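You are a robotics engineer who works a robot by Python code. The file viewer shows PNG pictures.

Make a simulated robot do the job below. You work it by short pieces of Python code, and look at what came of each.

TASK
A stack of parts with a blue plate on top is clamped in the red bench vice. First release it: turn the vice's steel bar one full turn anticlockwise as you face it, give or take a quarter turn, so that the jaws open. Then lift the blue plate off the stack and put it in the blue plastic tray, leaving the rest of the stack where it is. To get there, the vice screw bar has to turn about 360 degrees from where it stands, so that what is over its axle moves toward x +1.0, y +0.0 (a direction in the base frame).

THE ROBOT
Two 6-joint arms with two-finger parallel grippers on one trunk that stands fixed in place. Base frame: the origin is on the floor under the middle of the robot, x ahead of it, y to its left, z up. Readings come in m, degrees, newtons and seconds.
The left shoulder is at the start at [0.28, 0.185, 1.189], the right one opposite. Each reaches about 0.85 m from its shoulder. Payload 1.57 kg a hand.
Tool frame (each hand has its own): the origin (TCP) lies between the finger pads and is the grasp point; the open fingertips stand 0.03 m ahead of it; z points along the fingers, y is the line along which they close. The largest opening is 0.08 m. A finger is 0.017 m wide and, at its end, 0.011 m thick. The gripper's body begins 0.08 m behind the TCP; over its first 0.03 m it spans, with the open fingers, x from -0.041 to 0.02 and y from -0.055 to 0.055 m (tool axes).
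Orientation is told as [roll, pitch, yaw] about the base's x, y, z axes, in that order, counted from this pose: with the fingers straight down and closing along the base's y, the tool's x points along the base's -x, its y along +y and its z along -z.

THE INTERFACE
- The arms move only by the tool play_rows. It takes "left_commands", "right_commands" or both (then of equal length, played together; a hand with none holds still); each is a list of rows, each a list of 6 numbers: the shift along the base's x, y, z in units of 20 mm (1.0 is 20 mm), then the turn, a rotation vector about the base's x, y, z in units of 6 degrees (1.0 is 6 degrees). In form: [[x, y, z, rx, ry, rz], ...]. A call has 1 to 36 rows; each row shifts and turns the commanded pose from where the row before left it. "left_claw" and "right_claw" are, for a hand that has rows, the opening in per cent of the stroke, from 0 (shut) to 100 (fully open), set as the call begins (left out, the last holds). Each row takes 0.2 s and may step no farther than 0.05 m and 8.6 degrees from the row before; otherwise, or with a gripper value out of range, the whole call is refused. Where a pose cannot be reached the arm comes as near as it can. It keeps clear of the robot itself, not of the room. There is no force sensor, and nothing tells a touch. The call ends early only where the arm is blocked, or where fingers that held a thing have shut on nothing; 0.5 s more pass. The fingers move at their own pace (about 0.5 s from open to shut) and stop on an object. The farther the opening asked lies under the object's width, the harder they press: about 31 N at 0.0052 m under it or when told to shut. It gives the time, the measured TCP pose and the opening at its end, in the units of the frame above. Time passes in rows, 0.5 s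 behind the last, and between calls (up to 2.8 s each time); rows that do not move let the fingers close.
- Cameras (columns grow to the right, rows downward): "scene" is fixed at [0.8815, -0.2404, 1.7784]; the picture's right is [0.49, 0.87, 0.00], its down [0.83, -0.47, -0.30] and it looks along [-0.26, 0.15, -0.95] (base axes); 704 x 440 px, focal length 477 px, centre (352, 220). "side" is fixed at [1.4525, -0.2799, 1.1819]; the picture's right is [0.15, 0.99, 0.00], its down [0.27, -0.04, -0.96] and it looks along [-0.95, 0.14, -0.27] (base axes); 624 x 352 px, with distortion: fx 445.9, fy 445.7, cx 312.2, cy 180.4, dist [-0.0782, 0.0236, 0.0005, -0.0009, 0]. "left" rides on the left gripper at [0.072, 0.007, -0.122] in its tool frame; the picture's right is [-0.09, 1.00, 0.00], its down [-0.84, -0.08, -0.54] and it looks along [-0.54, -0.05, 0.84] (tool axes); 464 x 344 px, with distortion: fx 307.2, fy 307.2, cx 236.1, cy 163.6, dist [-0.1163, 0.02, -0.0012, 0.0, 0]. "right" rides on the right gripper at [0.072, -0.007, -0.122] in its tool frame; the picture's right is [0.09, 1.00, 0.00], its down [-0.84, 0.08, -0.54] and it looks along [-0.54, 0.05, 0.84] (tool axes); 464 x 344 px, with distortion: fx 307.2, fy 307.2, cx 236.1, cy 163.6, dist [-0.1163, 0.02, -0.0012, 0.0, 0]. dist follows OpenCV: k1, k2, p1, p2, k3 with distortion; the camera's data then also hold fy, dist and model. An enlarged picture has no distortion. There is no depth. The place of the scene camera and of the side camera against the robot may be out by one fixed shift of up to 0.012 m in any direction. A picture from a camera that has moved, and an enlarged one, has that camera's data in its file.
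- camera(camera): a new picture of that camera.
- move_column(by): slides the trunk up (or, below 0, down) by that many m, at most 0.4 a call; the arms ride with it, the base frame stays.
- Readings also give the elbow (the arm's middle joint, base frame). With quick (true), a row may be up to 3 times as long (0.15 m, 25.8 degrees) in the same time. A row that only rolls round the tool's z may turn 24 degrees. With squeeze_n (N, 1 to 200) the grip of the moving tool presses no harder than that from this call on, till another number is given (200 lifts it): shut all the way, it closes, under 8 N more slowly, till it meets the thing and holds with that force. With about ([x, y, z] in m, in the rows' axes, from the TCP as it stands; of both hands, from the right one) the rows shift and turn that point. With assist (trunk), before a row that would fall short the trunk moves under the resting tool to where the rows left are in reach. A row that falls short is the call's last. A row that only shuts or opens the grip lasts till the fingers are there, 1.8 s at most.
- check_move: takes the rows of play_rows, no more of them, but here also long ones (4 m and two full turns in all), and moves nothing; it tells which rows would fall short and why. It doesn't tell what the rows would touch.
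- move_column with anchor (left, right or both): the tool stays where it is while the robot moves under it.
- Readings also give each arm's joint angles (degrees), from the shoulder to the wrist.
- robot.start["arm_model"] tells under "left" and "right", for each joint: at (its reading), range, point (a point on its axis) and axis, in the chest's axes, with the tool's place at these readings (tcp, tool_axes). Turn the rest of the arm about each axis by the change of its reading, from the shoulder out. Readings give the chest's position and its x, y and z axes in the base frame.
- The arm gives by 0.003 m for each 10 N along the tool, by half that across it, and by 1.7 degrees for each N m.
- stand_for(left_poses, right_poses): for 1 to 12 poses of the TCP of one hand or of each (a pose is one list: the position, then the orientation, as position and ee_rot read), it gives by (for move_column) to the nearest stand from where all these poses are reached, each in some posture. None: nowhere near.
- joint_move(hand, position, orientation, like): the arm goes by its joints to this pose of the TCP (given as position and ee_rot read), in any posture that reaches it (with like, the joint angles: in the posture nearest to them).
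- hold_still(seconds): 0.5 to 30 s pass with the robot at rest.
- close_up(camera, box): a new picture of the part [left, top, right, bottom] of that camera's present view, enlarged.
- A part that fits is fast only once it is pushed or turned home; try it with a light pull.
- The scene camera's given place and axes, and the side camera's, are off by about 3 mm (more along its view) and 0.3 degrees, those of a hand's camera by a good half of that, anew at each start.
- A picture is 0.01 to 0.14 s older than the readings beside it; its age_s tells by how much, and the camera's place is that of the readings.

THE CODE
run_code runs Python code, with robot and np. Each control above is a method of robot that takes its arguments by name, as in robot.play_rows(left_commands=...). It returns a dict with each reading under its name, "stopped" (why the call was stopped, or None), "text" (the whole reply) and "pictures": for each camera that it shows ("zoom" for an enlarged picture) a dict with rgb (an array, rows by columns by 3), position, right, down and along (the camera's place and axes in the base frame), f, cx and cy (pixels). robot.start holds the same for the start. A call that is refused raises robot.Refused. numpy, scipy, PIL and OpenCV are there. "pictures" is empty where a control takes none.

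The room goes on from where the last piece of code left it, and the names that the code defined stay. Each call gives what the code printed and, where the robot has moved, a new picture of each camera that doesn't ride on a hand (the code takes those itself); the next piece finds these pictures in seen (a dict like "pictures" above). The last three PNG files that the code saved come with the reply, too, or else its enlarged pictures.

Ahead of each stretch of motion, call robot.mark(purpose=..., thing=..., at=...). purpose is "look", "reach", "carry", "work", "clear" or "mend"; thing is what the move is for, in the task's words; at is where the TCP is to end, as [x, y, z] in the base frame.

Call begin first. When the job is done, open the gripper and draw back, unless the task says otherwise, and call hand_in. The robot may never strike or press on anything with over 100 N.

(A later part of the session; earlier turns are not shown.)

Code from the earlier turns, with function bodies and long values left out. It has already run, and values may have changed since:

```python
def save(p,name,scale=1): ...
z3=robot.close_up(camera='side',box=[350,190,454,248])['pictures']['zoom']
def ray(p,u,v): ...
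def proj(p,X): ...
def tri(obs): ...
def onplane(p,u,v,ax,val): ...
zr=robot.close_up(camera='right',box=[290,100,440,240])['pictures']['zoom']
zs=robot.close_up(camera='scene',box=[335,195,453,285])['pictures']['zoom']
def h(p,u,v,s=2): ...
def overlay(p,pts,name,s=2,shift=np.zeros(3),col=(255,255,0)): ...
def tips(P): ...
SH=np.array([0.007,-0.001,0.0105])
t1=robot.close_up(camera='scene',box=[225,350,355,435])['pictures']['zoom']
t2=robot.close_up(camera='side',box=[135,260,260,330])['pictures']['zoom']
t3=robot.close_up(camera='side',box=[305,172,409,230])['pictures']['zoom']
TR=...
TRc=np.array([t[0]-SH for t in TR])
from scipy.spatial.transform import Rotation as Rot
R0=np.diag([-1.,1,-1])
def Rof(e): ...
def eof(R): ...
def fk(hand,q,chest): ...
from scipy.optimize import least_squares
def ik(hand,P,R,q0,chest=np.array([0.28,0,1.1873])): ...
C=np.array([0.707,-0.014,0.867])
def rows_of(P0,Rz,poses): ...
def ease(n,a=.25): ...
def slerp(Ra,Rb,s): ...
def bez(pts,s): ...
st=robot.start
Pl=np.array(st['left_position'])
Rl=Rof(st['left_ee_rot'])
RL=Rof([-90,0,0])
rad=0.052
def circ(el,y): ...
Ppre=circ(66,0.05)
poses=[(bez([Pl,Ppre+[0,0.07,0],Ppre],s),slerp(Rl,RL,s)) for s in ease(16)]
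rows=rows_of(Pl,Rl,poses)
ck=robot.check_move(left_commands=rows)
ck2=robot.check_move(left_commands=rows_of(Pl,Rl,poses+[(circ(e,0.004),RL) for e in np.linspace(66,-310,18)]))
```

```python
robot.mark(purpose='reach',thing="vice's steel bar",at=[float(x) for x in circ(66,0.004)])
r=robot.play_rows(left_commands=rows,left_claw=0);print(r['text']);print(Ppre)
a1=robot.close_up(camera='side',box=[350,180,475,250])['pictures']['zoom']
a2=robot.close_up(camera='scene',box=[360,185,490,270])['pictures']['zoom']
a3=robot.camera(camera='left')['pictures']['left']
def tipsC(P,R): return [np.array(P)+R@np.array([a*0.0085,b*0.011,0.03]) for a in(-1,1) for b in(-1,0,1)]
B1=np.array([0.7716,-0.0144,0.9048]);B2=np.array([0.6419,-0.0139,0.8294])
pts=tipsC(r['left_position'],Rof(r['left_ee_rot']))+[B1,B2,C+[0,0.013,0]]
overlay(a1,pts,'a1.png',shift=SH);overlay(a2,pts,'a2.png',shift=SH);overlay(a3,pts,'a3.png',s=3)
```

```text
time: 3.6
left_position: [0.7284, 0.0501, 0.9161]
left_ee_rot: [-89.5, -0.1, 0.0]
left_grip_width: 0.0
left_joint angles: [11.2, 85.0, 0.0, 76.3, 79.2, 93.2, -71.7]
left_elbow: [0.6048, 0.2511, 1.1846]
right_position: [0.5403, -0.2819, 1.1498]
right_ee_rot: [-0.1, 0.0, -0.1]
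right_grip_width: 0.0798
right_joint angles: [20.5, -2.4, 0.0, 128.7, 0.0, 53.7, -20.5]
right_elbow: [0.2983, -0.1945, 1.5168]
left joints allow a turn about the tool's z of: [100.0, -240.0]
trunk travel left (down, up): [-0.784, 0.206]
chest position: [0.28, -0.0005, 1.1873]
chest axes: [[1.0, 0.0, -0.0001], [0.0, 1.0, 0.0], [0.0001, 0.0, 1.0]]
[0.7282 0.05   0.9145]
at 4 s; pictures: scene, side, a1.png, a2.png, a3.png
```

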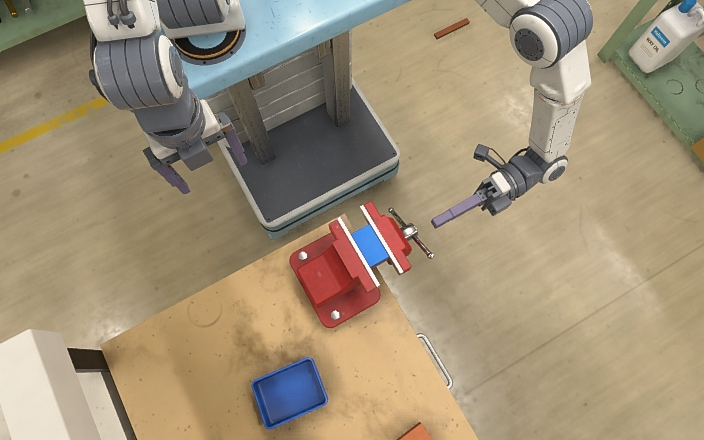

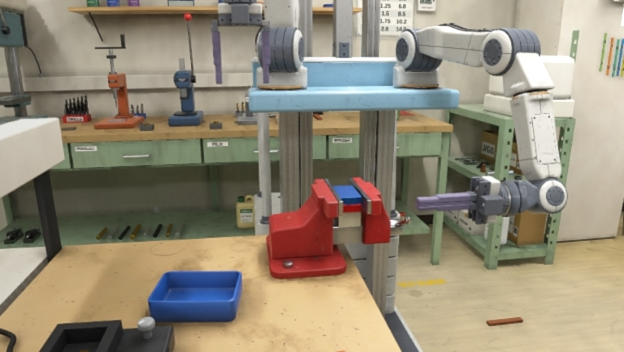

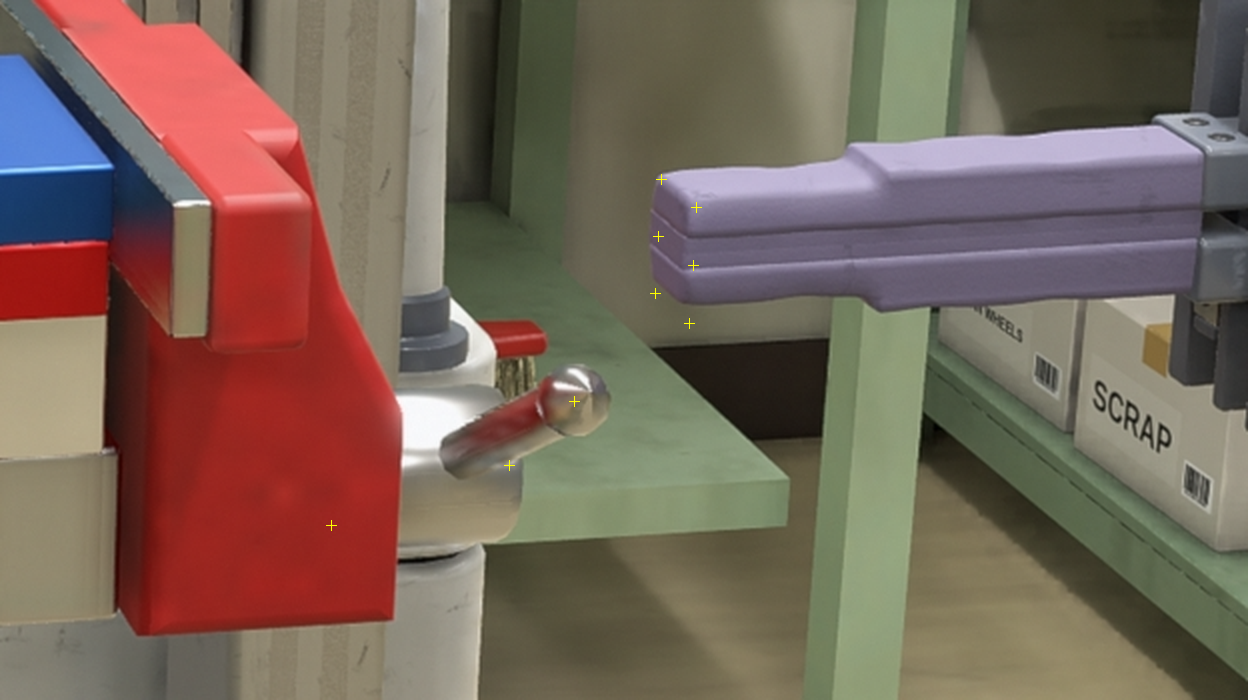

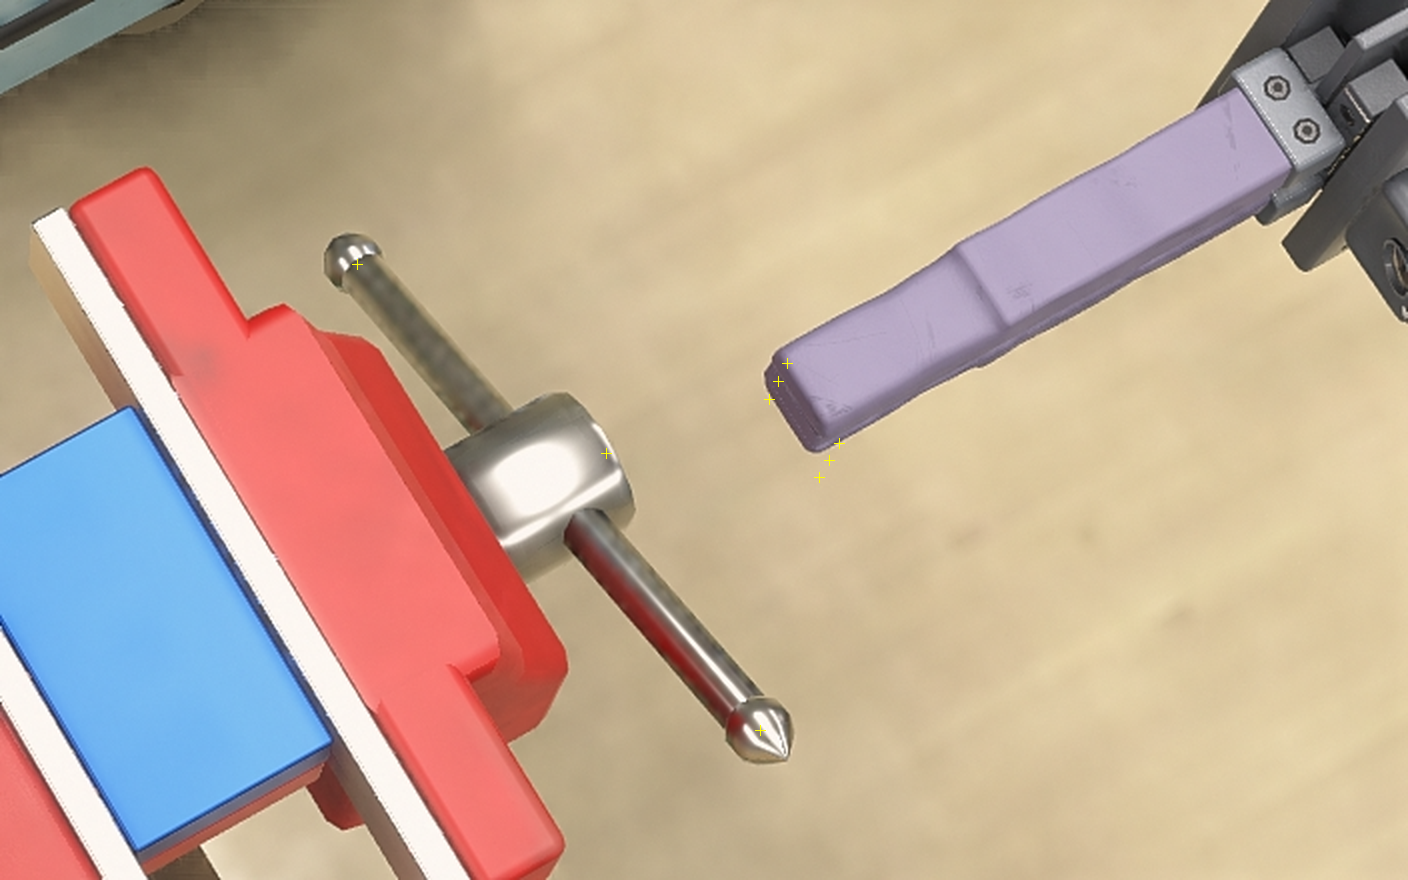

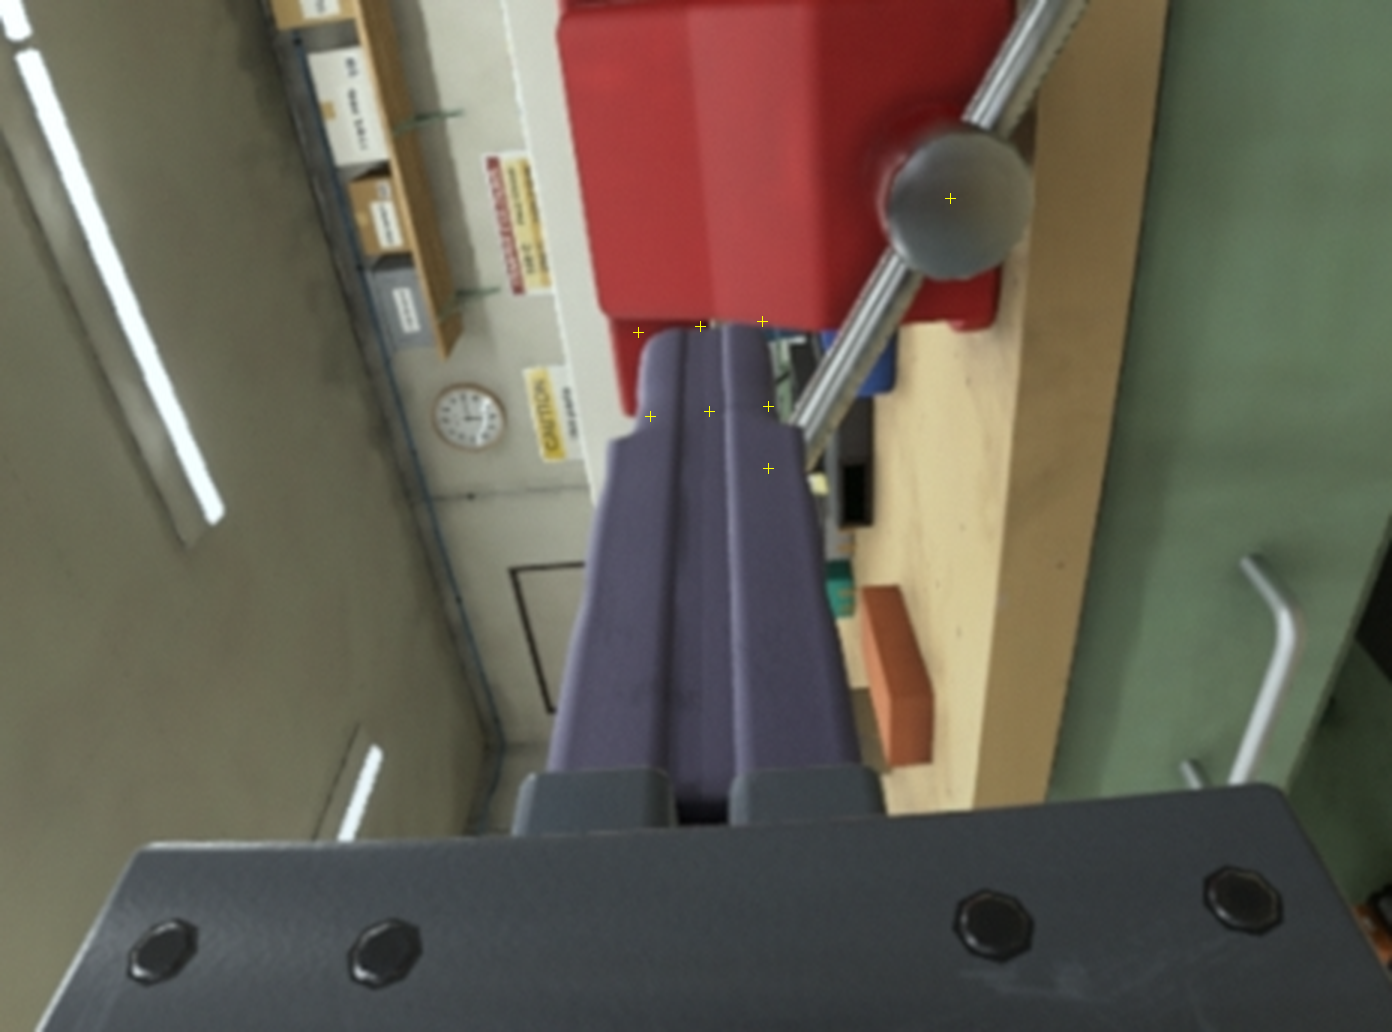

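```python
C=np.array([0.7085,-0.0135,0.8655]);SH=np.array([0.005,-0.0015,0.012])
robot.mark(purpose='work',thing="vice's steel bar",at=[float(x) for x in circ(-14,0.005)])
path=[(66,0.046),(66,0.036),(66,0.024),(66,0.013),(65,0.006),(62,0.004),(57,0.004),(52,0.004),(47,0.004),(41,0.004),(34,0.004),(26,0.0042),(17,0.0044),(7,0.0046),(-3,0.0048),(-10,0.005),(-14,0.005)]
poses=[(circ(e,y),RL) for e,y in path]
r=robot.play_rows(left_commands=rows_of(Ppre,RL,poses));print(r['stopped']);print(r['text']);Pcmd=poses[-1][0];print(Pcmd)
a1=robot.close_up(camera='side',box=[320,175,455,251])['pictures']['zoom']
a2=robot.close_up(camera='scene',box=[335,195,453,285])['pictures']['zoom']
a3=robot.camera(camera='left')['pictures']['left']
save(a1,'a1.png',2);save(a2,'a2.png',2);save(a3,'a3.png',2)
```

```text
None
time: 7.5
left_position: [0.7592, 0.0042, 0.8535]
left_ee_rot: [-89.9, 0.0, -0.1]
left_grip_width: 0.0
left_joint angles: [5.2, 99.8, 0.0, 53.1, 85.3, 92.4, -63.2]
left_elbow: [0.5913, 0.2154, 1.096]
right_position: [0.5403, -0.2819, 1.1498]
right_ee_rot: [-0.1, 0.0, -0.1]
right_grip_width: 0.0798
right_joint angles: [20.5, -2.4, 0.0, 128.7, 0.0, 53.7, -20.5]
right_elbow: [0.3022, -0.1938, 1.5205]
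left joints allow a turn about the tool's z of: [110.0, -230.0]
trunk travel left (down, up): [-0.784, 0.206]
chest position: [0.28, -0.0005, 1.1873]
chest axes: [[1.0, 0.0, 0.0], [0.0, 1.0, 0.0], [0.0, 0.0, 1.0]]
[0.759  0.005  0.8529]
at 7 s; pictures: scene, side, a1.png, a2.png, a3.png
```

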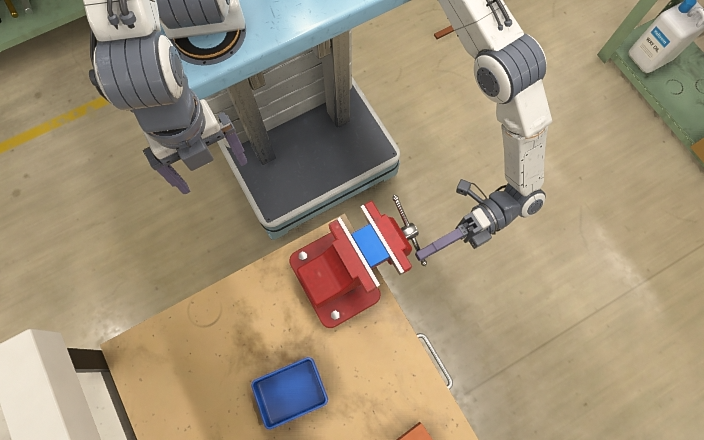

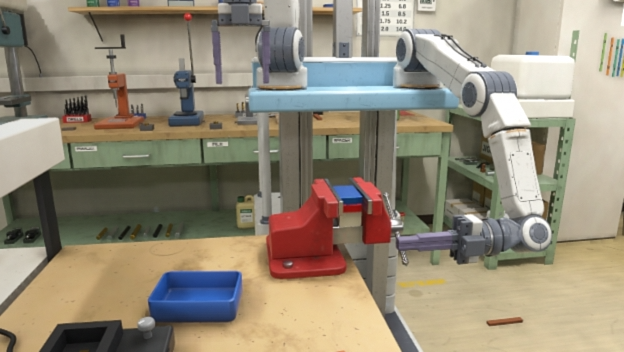

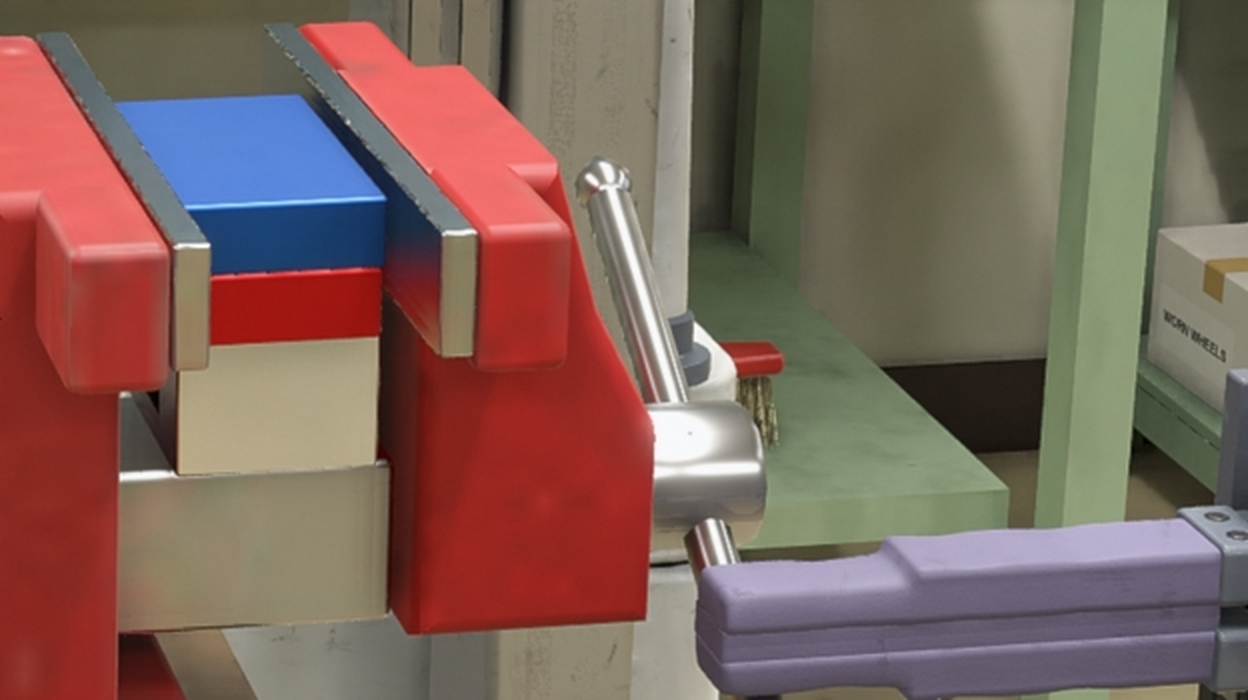

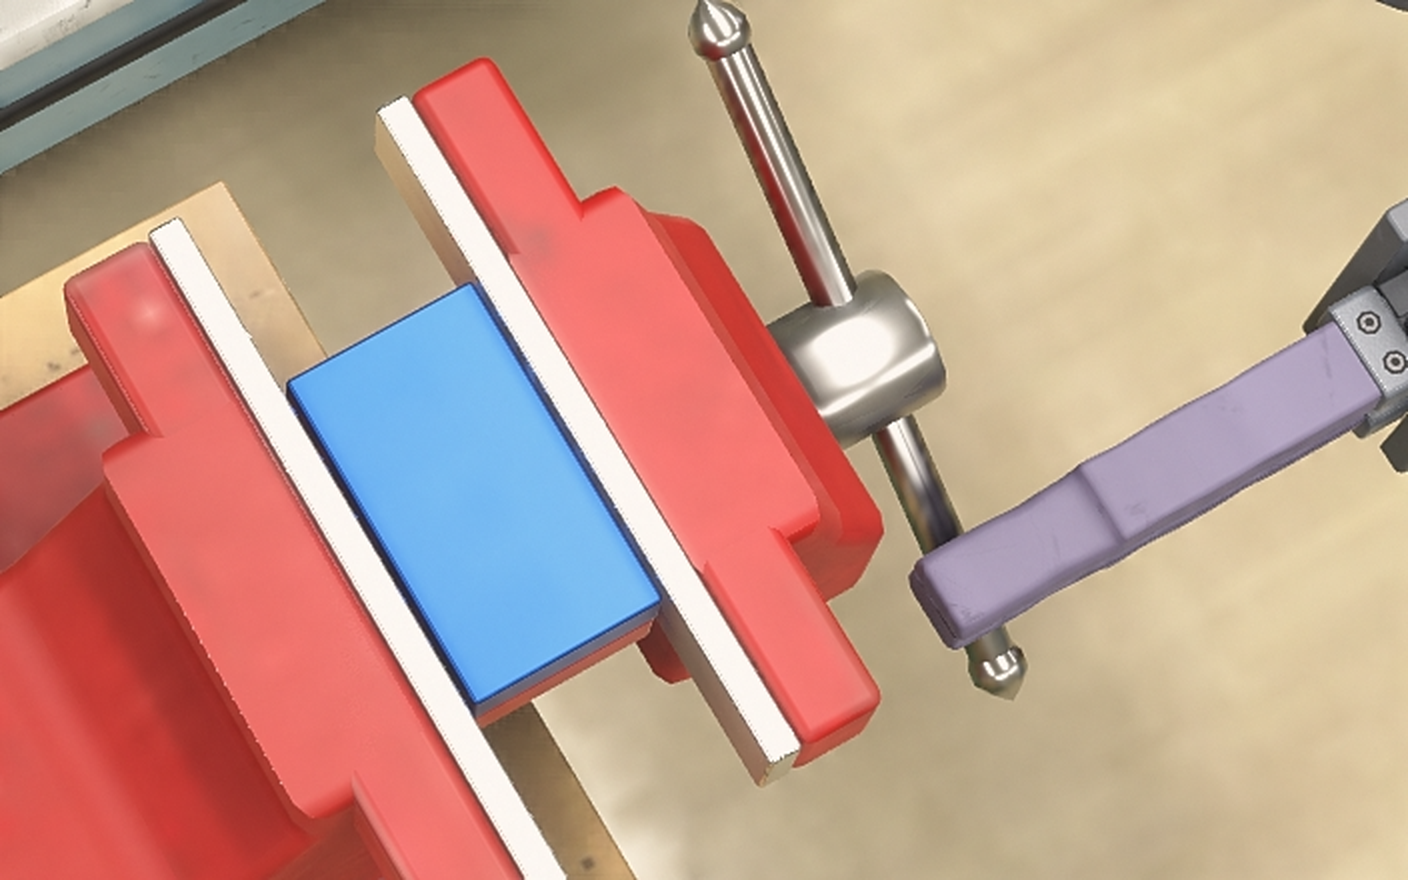

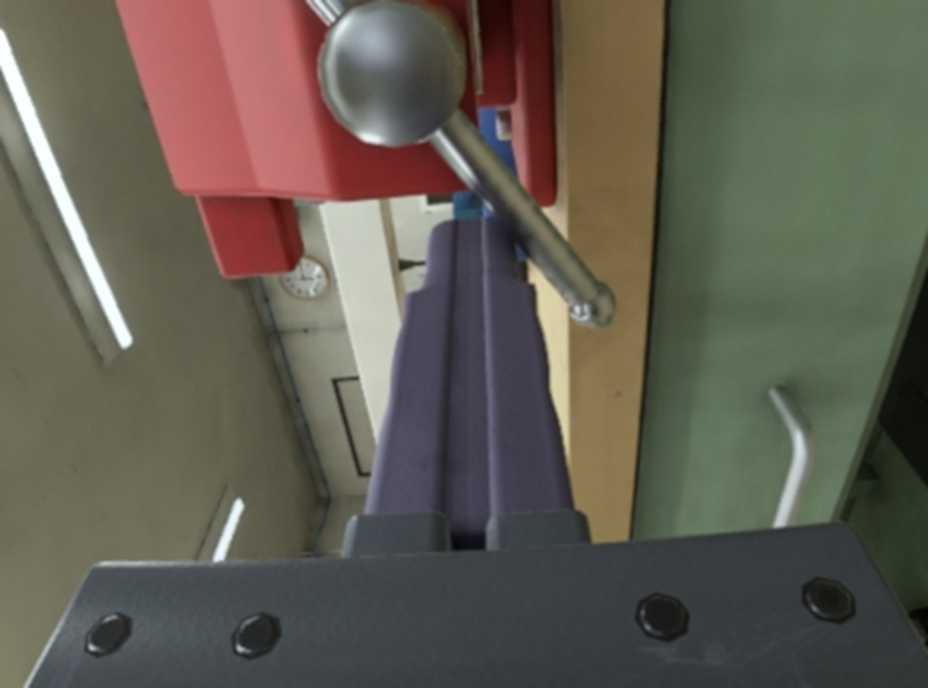

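```python
b=tri([h(a2,719,30),h(a1,603,186)])[0]-SH;print(b,np.degrees(np.arctan2(b[2]-C[2],b[0]-C[0]))-180)
robot.mark(purpose='work',thing="vice's steel bar",at=[float(x) for x in circ(-309,0.009)])
poses=[(circ(-14-295*s,0.005+0.004*s),RL) for s in ease(28,.15)]
r=robot.play_rows(left_commands=rows_of(Pcmd,RL,poses));print(r['stopped']);print(r['text']);Pcmd=poses[-1][0];print(Pcmd)
a1=robot.close_up(camera='side',box=[320,175,455,251])['pictures']['zoom']
a2=robot.close_up(camera='scene',box=[335,195,453,285])['pictures']['zoom']
a3=robot.camera(camera='left')['pictures']['left']
save(a1,'a1.png',2);save(a2,'a2.png',2);save(a3,'a3.png',2)
```

```text
[ 0.6461 -0.013   0.9082] -34.348846745479676
None
time: 13.5
left_position: [0.741, 0.009, 0.9086]
left_ee_rot: [-89.9, 0.0, -0.1]
left_grip_width: 0.0
left_joint angles: [6.1, 87.3, 0.0, 72.4, 84.2, 92.1, -69.9]
left_elbow: [0.602, 0.2187, 1.1695]
right_position: [0.5403, -0.2819, 1.1498]
right_ee_rot: [-0.1, 0.0, -0.1]
right_grip_width: 0.0798
right_joint angles: [20.5, -2.4, 0.0, 128.7, 0.0, 53.7, -20.5]
right_elbow: [0.2997, -0.1913, 1.5198]
left joints allow a turn about the tool's z of: [100.0, -240.0]
trunk travel left (down, up): [-0.784, 0.206]
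chest position: [0.2799, -0.0005, 1.1873]
chest axes: [[1.0, 0.0001, 0.0], [-0.0001, 1.0, 0.0], [0.0, 0.0, 1.0]]
[0.7412 0.009  0.9059]
at 14 s; pictures: scene, side, a1.png, a2.png, a3.png
```

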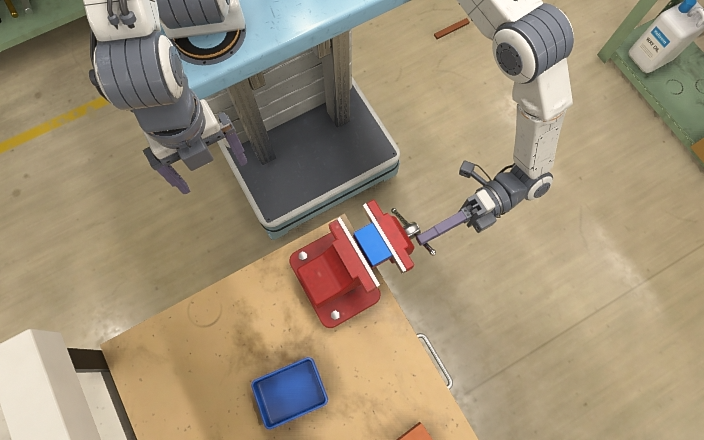

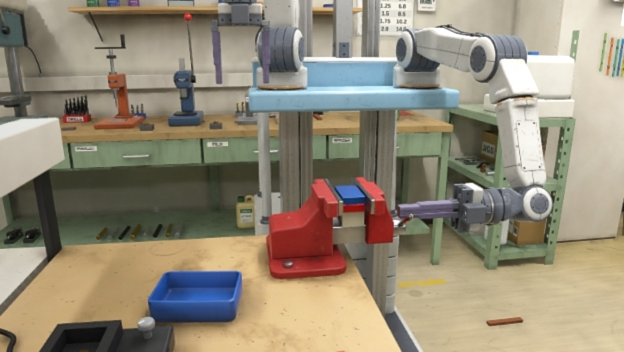

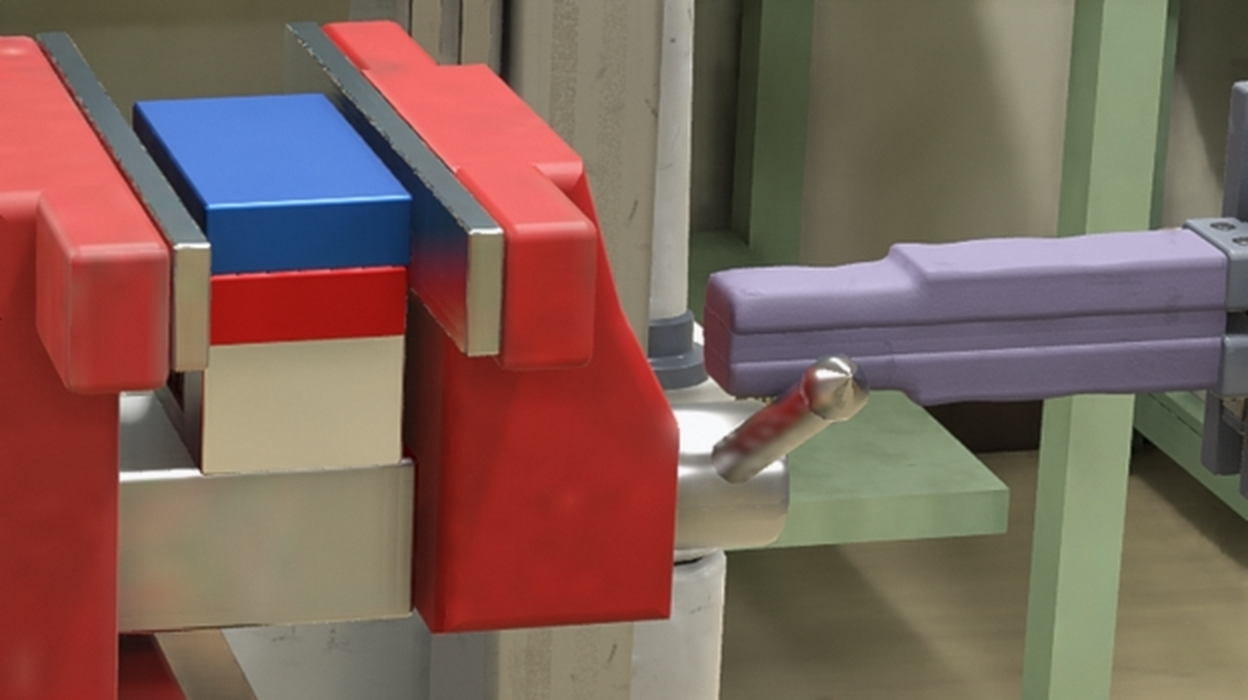

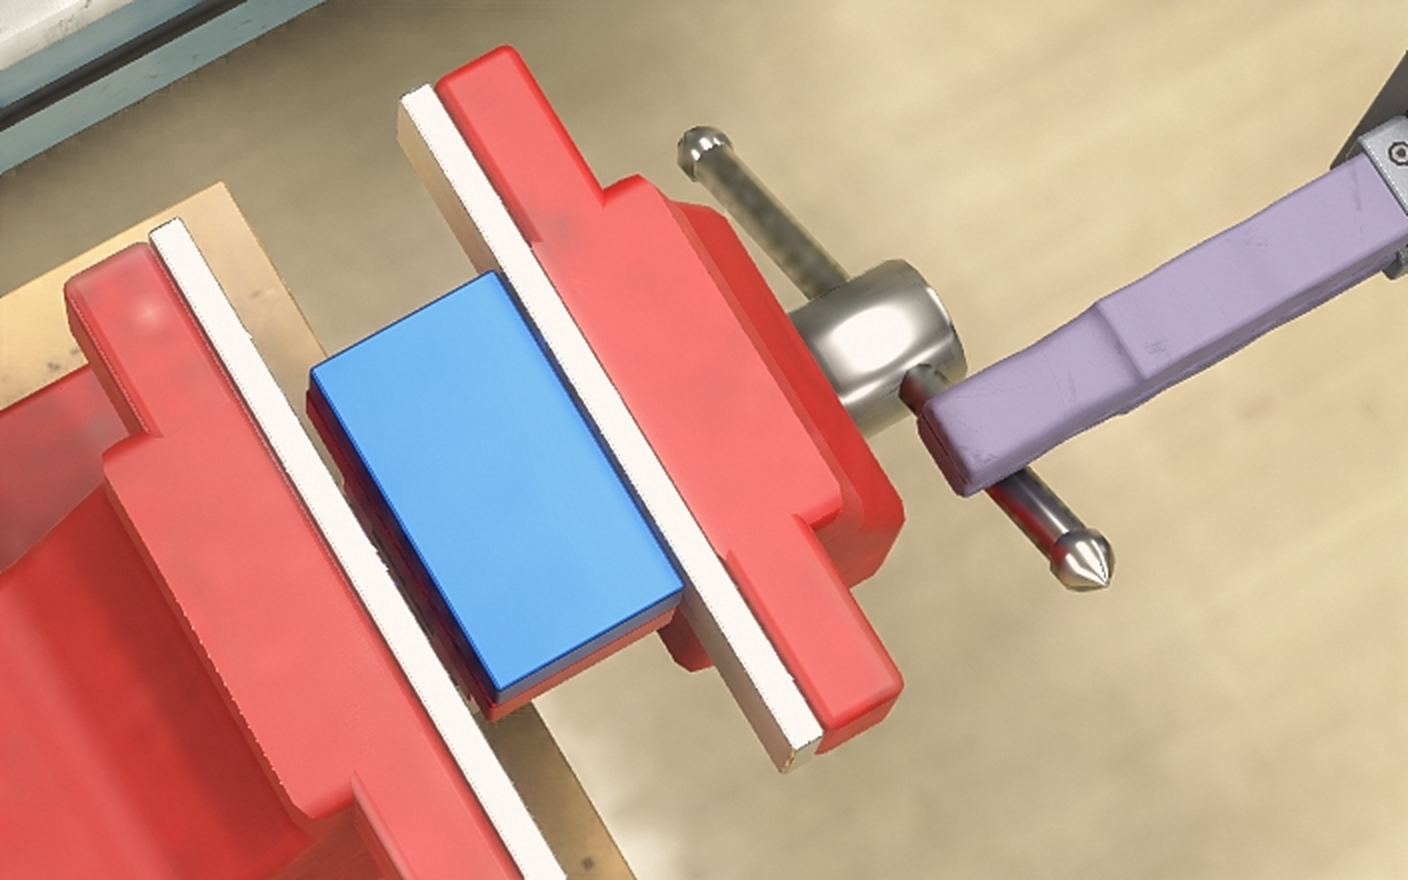

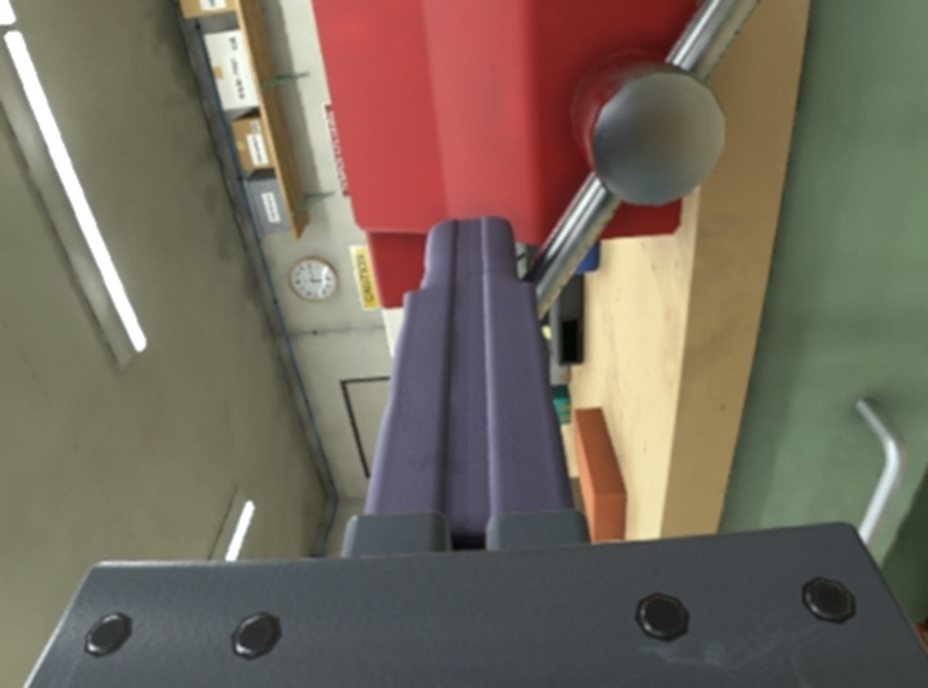

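```python
b=tri([h(a2,1082,560),h(a1,835,388)])[0]-SH;print('ball',b,np.degrees(np.arctan2(b[2]-C[2],b[0]-C[0])))
PC=np.array([tri([h(a2,*p),h(a1,*q)])[0]-SH for p,q in [((310,370),(134,102)),((494,269),(327,93)),((682,588),(411,196)),((497,692),(207,207))]])
print(PC,PC.mean(0))
Pr=np.array(r['right_position']);Rr=Rof(r['right_ee_rot'])
RG=Rof([0,0,-90]);RT=Rof([0,0,-7.7])
Pg=PC.mean(0)+[0,0,0.03-0.010];Ppg=Pg+[0,0,0.04]
Pt=np.array([0.8565,-0.3575,0.858])
posesR=[(bez([Pr,Ppg+[0,0,0.09],Ppg],s),slerp(Rr,RG,s)) for s in ease(16)]
print(robot.check_move(right_commands=rows_of(Pr,Rr,posesR+[(Pg,RG),(Pg+[0,0,.05],RG),(Pt+[0,0,0.12],RT),(Pt+[0,0,0.06],RT),(Pt,RT),(Pt-[0,0,0.006],RT)]))['text'])
for P,R in [(Pg,RG),(Pt+[0,0,.1],RT),(Pt,RT)]: print(ik('right',P,R,[0,50,0,60,0,70,0]))
```

```text
ball [ 0.771  -0.0081  0.9076] 33.98826725895168
[[ 0.6745 -0.1213  0.9398]
 [ 0.6745 -0.0818  0.9399]
 [ 0.7436 -0.0826  0.9398]
 [ 0.7436 -0.1215  0.9394]] [ 0.709  -0.1018  0.9397]
every row is in reach
(array([-10.9661,  42.0125,  -0.    , 104.3856,   0.0047,  33.6049,
       100.9676]), np.float64(1.7659884136744162e-24))
(array([16.6583, 69.846 , -0.    , 43.7893,  0.0032, 66.3676, -8.954 ]), np.float64(9.241803917789501e-21))
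(array([16.6582, 82.5668,  0.    , 36.749 ,  0.0027, 60.6871, -8.9539]), np.float64(4.0191444687132406e-25))
at 14 s; pictures: scene, side
```

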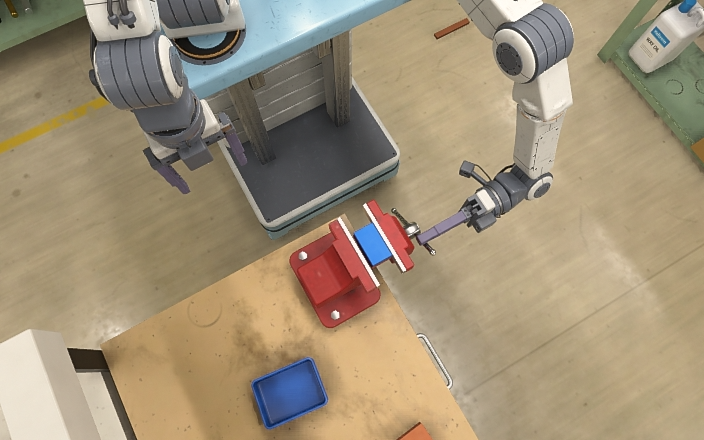

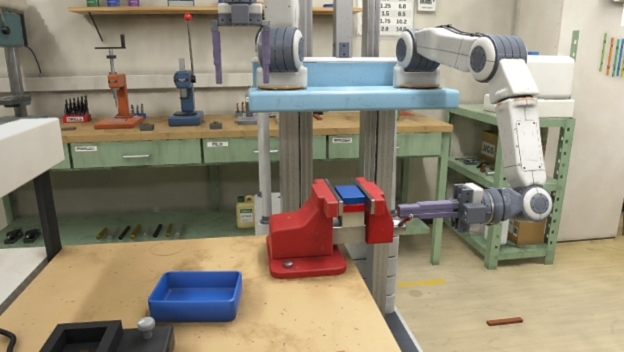

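```python
Pl1=Pcmd+[-0.004,0.055,0.01];Pl2=Pl1+[-0.01,0.06,0.015]
robot.mark(purpose='clear',thing="vice's steel bar",at=[float(x) for x in Pl1])
poses=[(bez([Pcmd,Pcmd+[-0.003,0.006,0.008],Pl1],s),RL) for s in ease(6)]
r=robot.play_rows(left_commands=rows_of(Pcmd,RL,poses));print(r['stopped'],r['left_position'])
if r['stopped'] is None:
    robot.mark(purpose='reach',thing='blue plate',at=[float(x) for x in Pg])
    posesL=[(Pl1+(Pl2-Pl1)*s,RL) for s in list(ease(6))+[1]*10]
    r=robot.play_rows(left_commands=rows_of(Pl1,RL,posesL),right_commands=rows_of(Pr,Rr,posesR),left_claw=100,right_claw=100)
    print(r['stopped']);print(r['text']);print(Ppg)
    a1=robot.close_up(camera='side',box=[295,155,420,225])['pictures']['zoom']
    a2=robot.close_up(camera='scene',box=[330,195,448,285])['pictures']['zoom']
    a3=robot.camera(camera='right')['pictures']['right']
    def tipsO(P,R,w): return [np.array(P)+R@np.array([a*0.0085,b*(w/2+c),0.03]) for a in(-1,1) for b in(-1,1) for c in (0,0.011)]
    pts=tipsO(r['right_position'],Rof(r['right_ee_rot']),r['right_grip_width'])+list(PC)
    overlay(a1,pts,'a1.png',shift=SH);overlay(a2,pts,'a2.png',shift=SH);overlay(a3,pts,'a3.png',s=3)
```

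```text
None [0.7374, 0.0636, 0.916]
None
time: 19.0
left_position: [0.7288, 0.1236, 0.9311]
left_ee_rot: [-89.8, 0.0, -0.1]
left_grip_width: 0.0798
left_joint angles: [20.1, 84.1, 0.0, 73.0, 71.3, 97.6, -68.5]
left_elbow: [0.5899, 0.2983, 1.185]
right_position: [0.7082, -0.102, 0.9989]
right_ee_rot: [-0.2, -0.1, -90.0]
right_grip_width: 0.0798
right_joint angles: [-11.0, 37.3, 0.0, 103.9, -0.1, 39.0, 101.1]
right_elbow: [0.5037, -0.1445, 1.4279]
left joints allow a turn about the tool's z of: [100.0, -240.0]
right joints allow a turn about the tool's z of: [70.0, -270.0]
trunk travel left (down, up): [-0.784, 0.206]
chest position: [0.2801, -0.0005, 1.1873]
chest axes: [[1.0, 0.0, -0.0001], [0.0, 1.0, 0.0], [0.0001, 0.0, 1.0]]
[ 0.709  -0.1018  0.9997]
at 19 s; pictures: scene, side, a1.png, a2.png, a3.png
```

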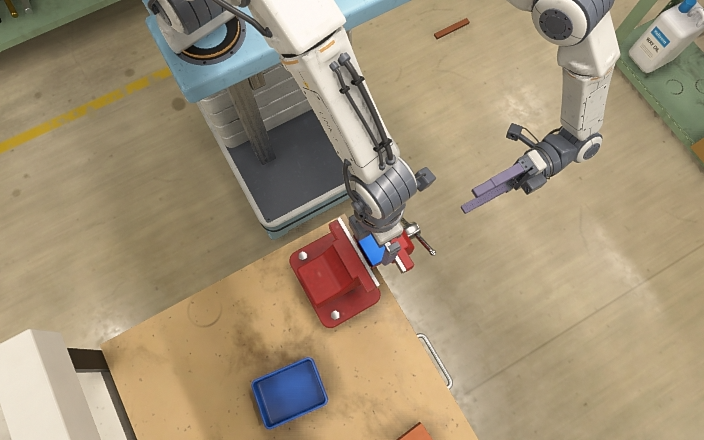

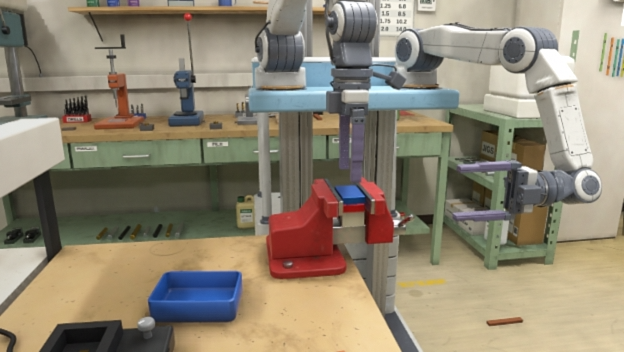

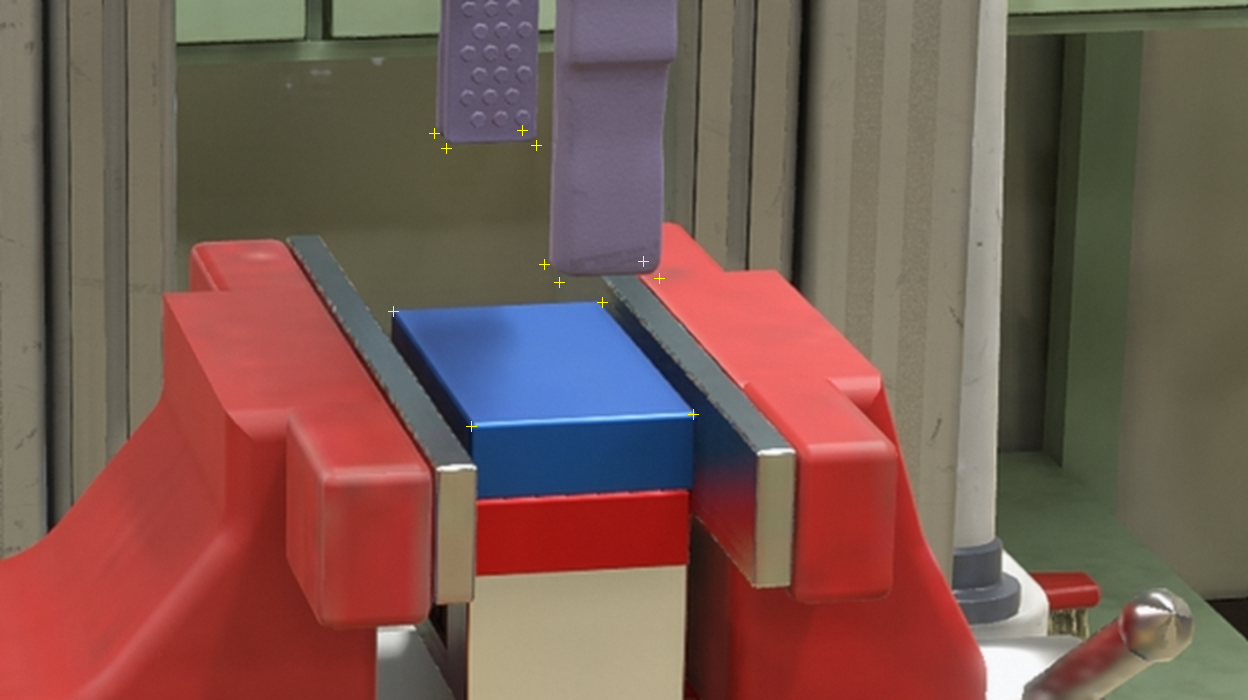

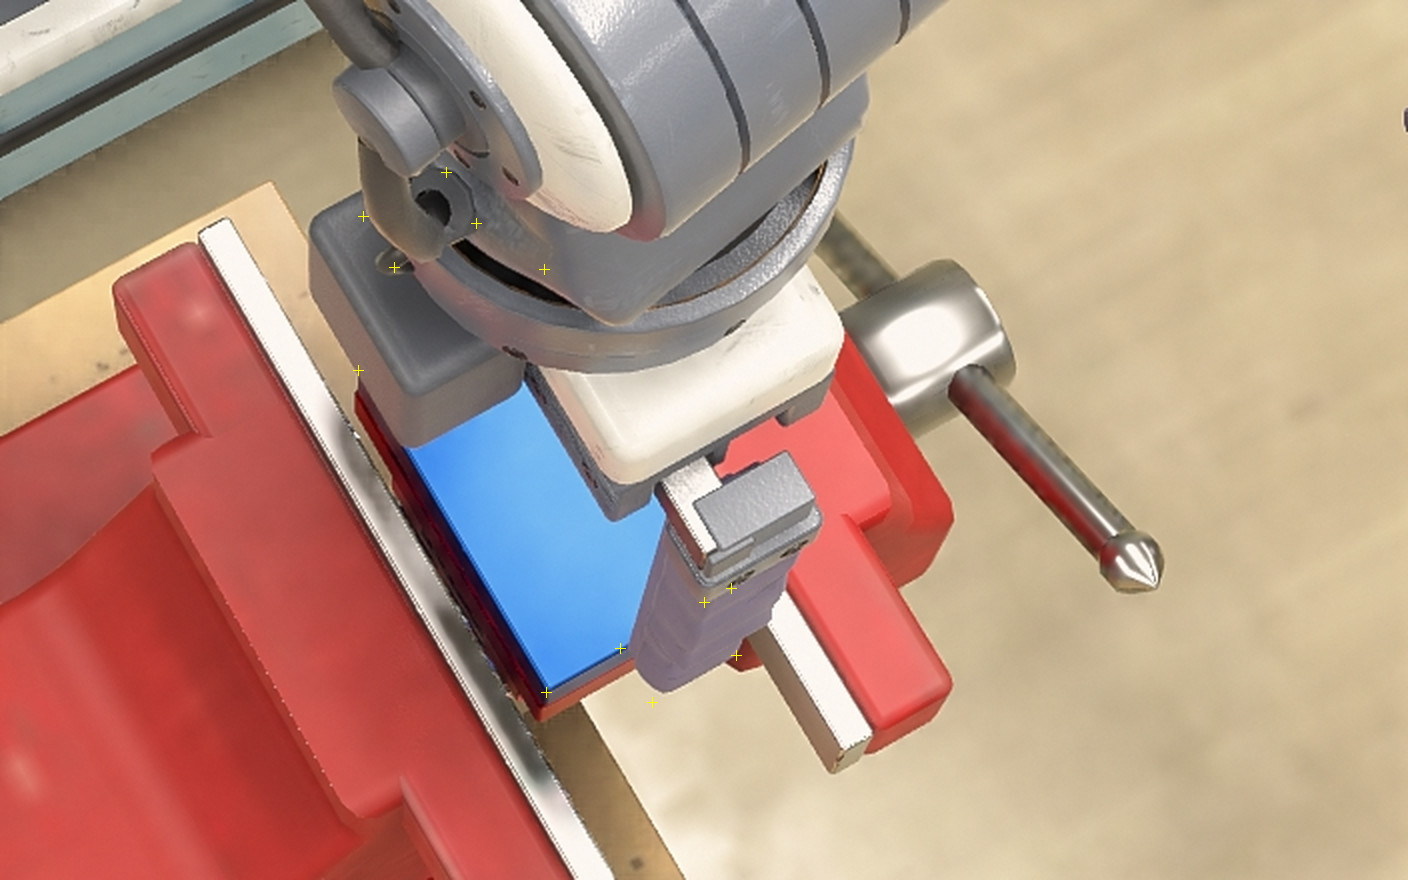

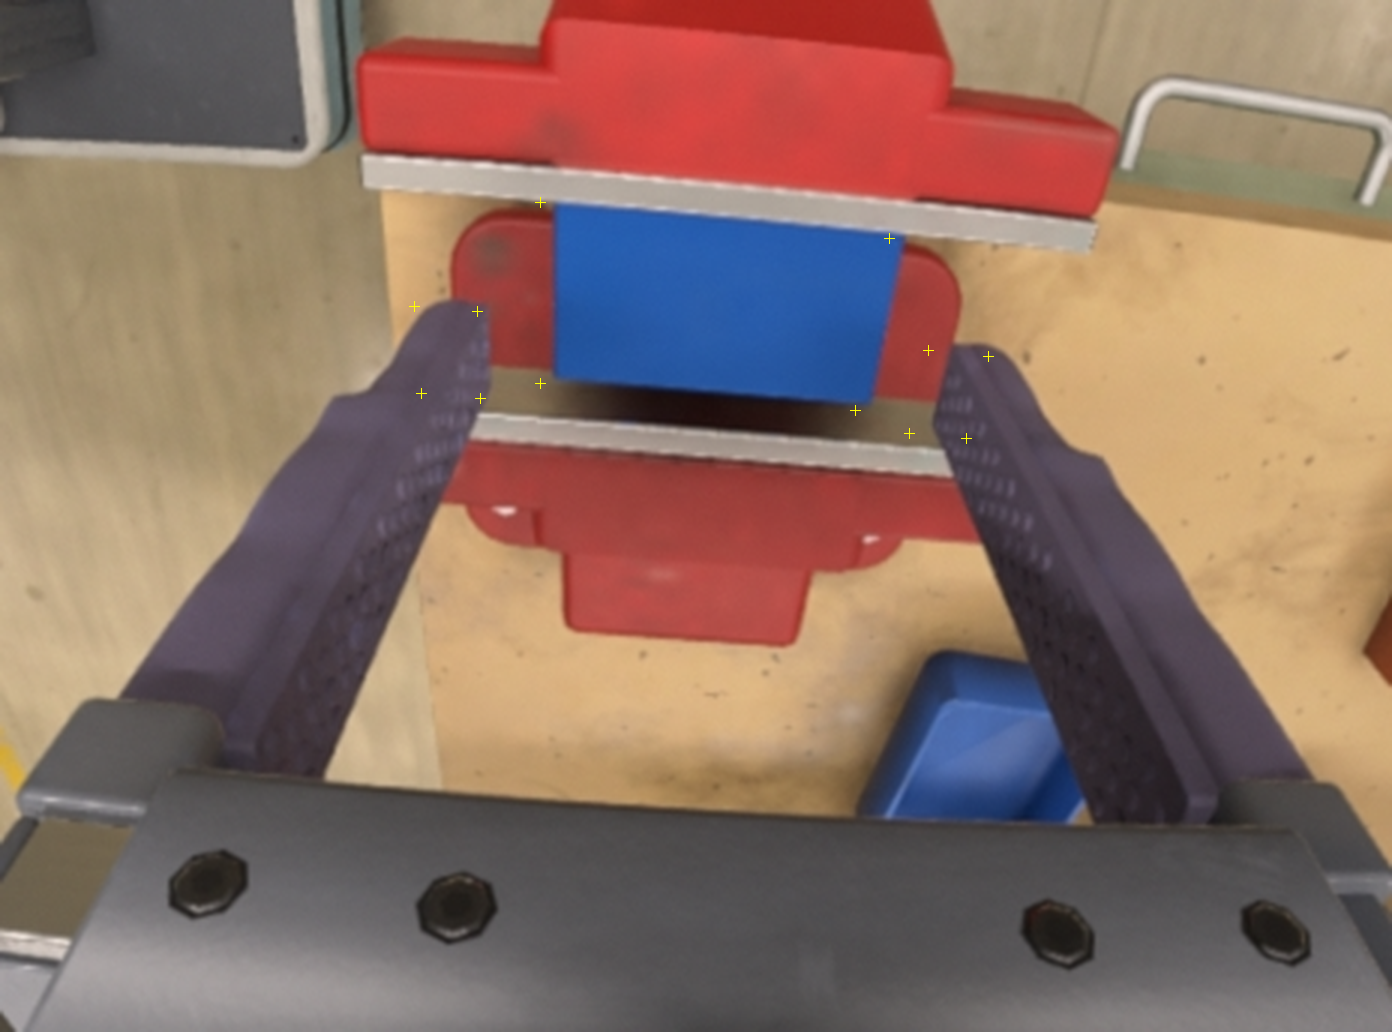

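```python
Pg2=Pg+[0.0006,0,0]
poses=[(Ppg+(Pg2-Ppg)*s,RG) for s in ease(6)]
r=robot.play_rows(right_commands=rows_of(Ppg,RG,poses));print(r['stopped'],r['right_position'],r['right_ee_rot'],r['right_grip_width'])
a1=robot.close_up(camera='side',box=[305,172,409,230])['pictures']['zoom']
a3=robot.close_up(camera='right',box=[120,40,360,200])['pictures']['zoom']
save(a1,'a1.png',2);save(a3,'a3.png',2)
```

```text
None [0.7097, -0.1029, 0.9591] [-0.2, -0.1, -90.0] 0.0798
at 21 s; pictures: scene, side, a1.png, a3.png
```

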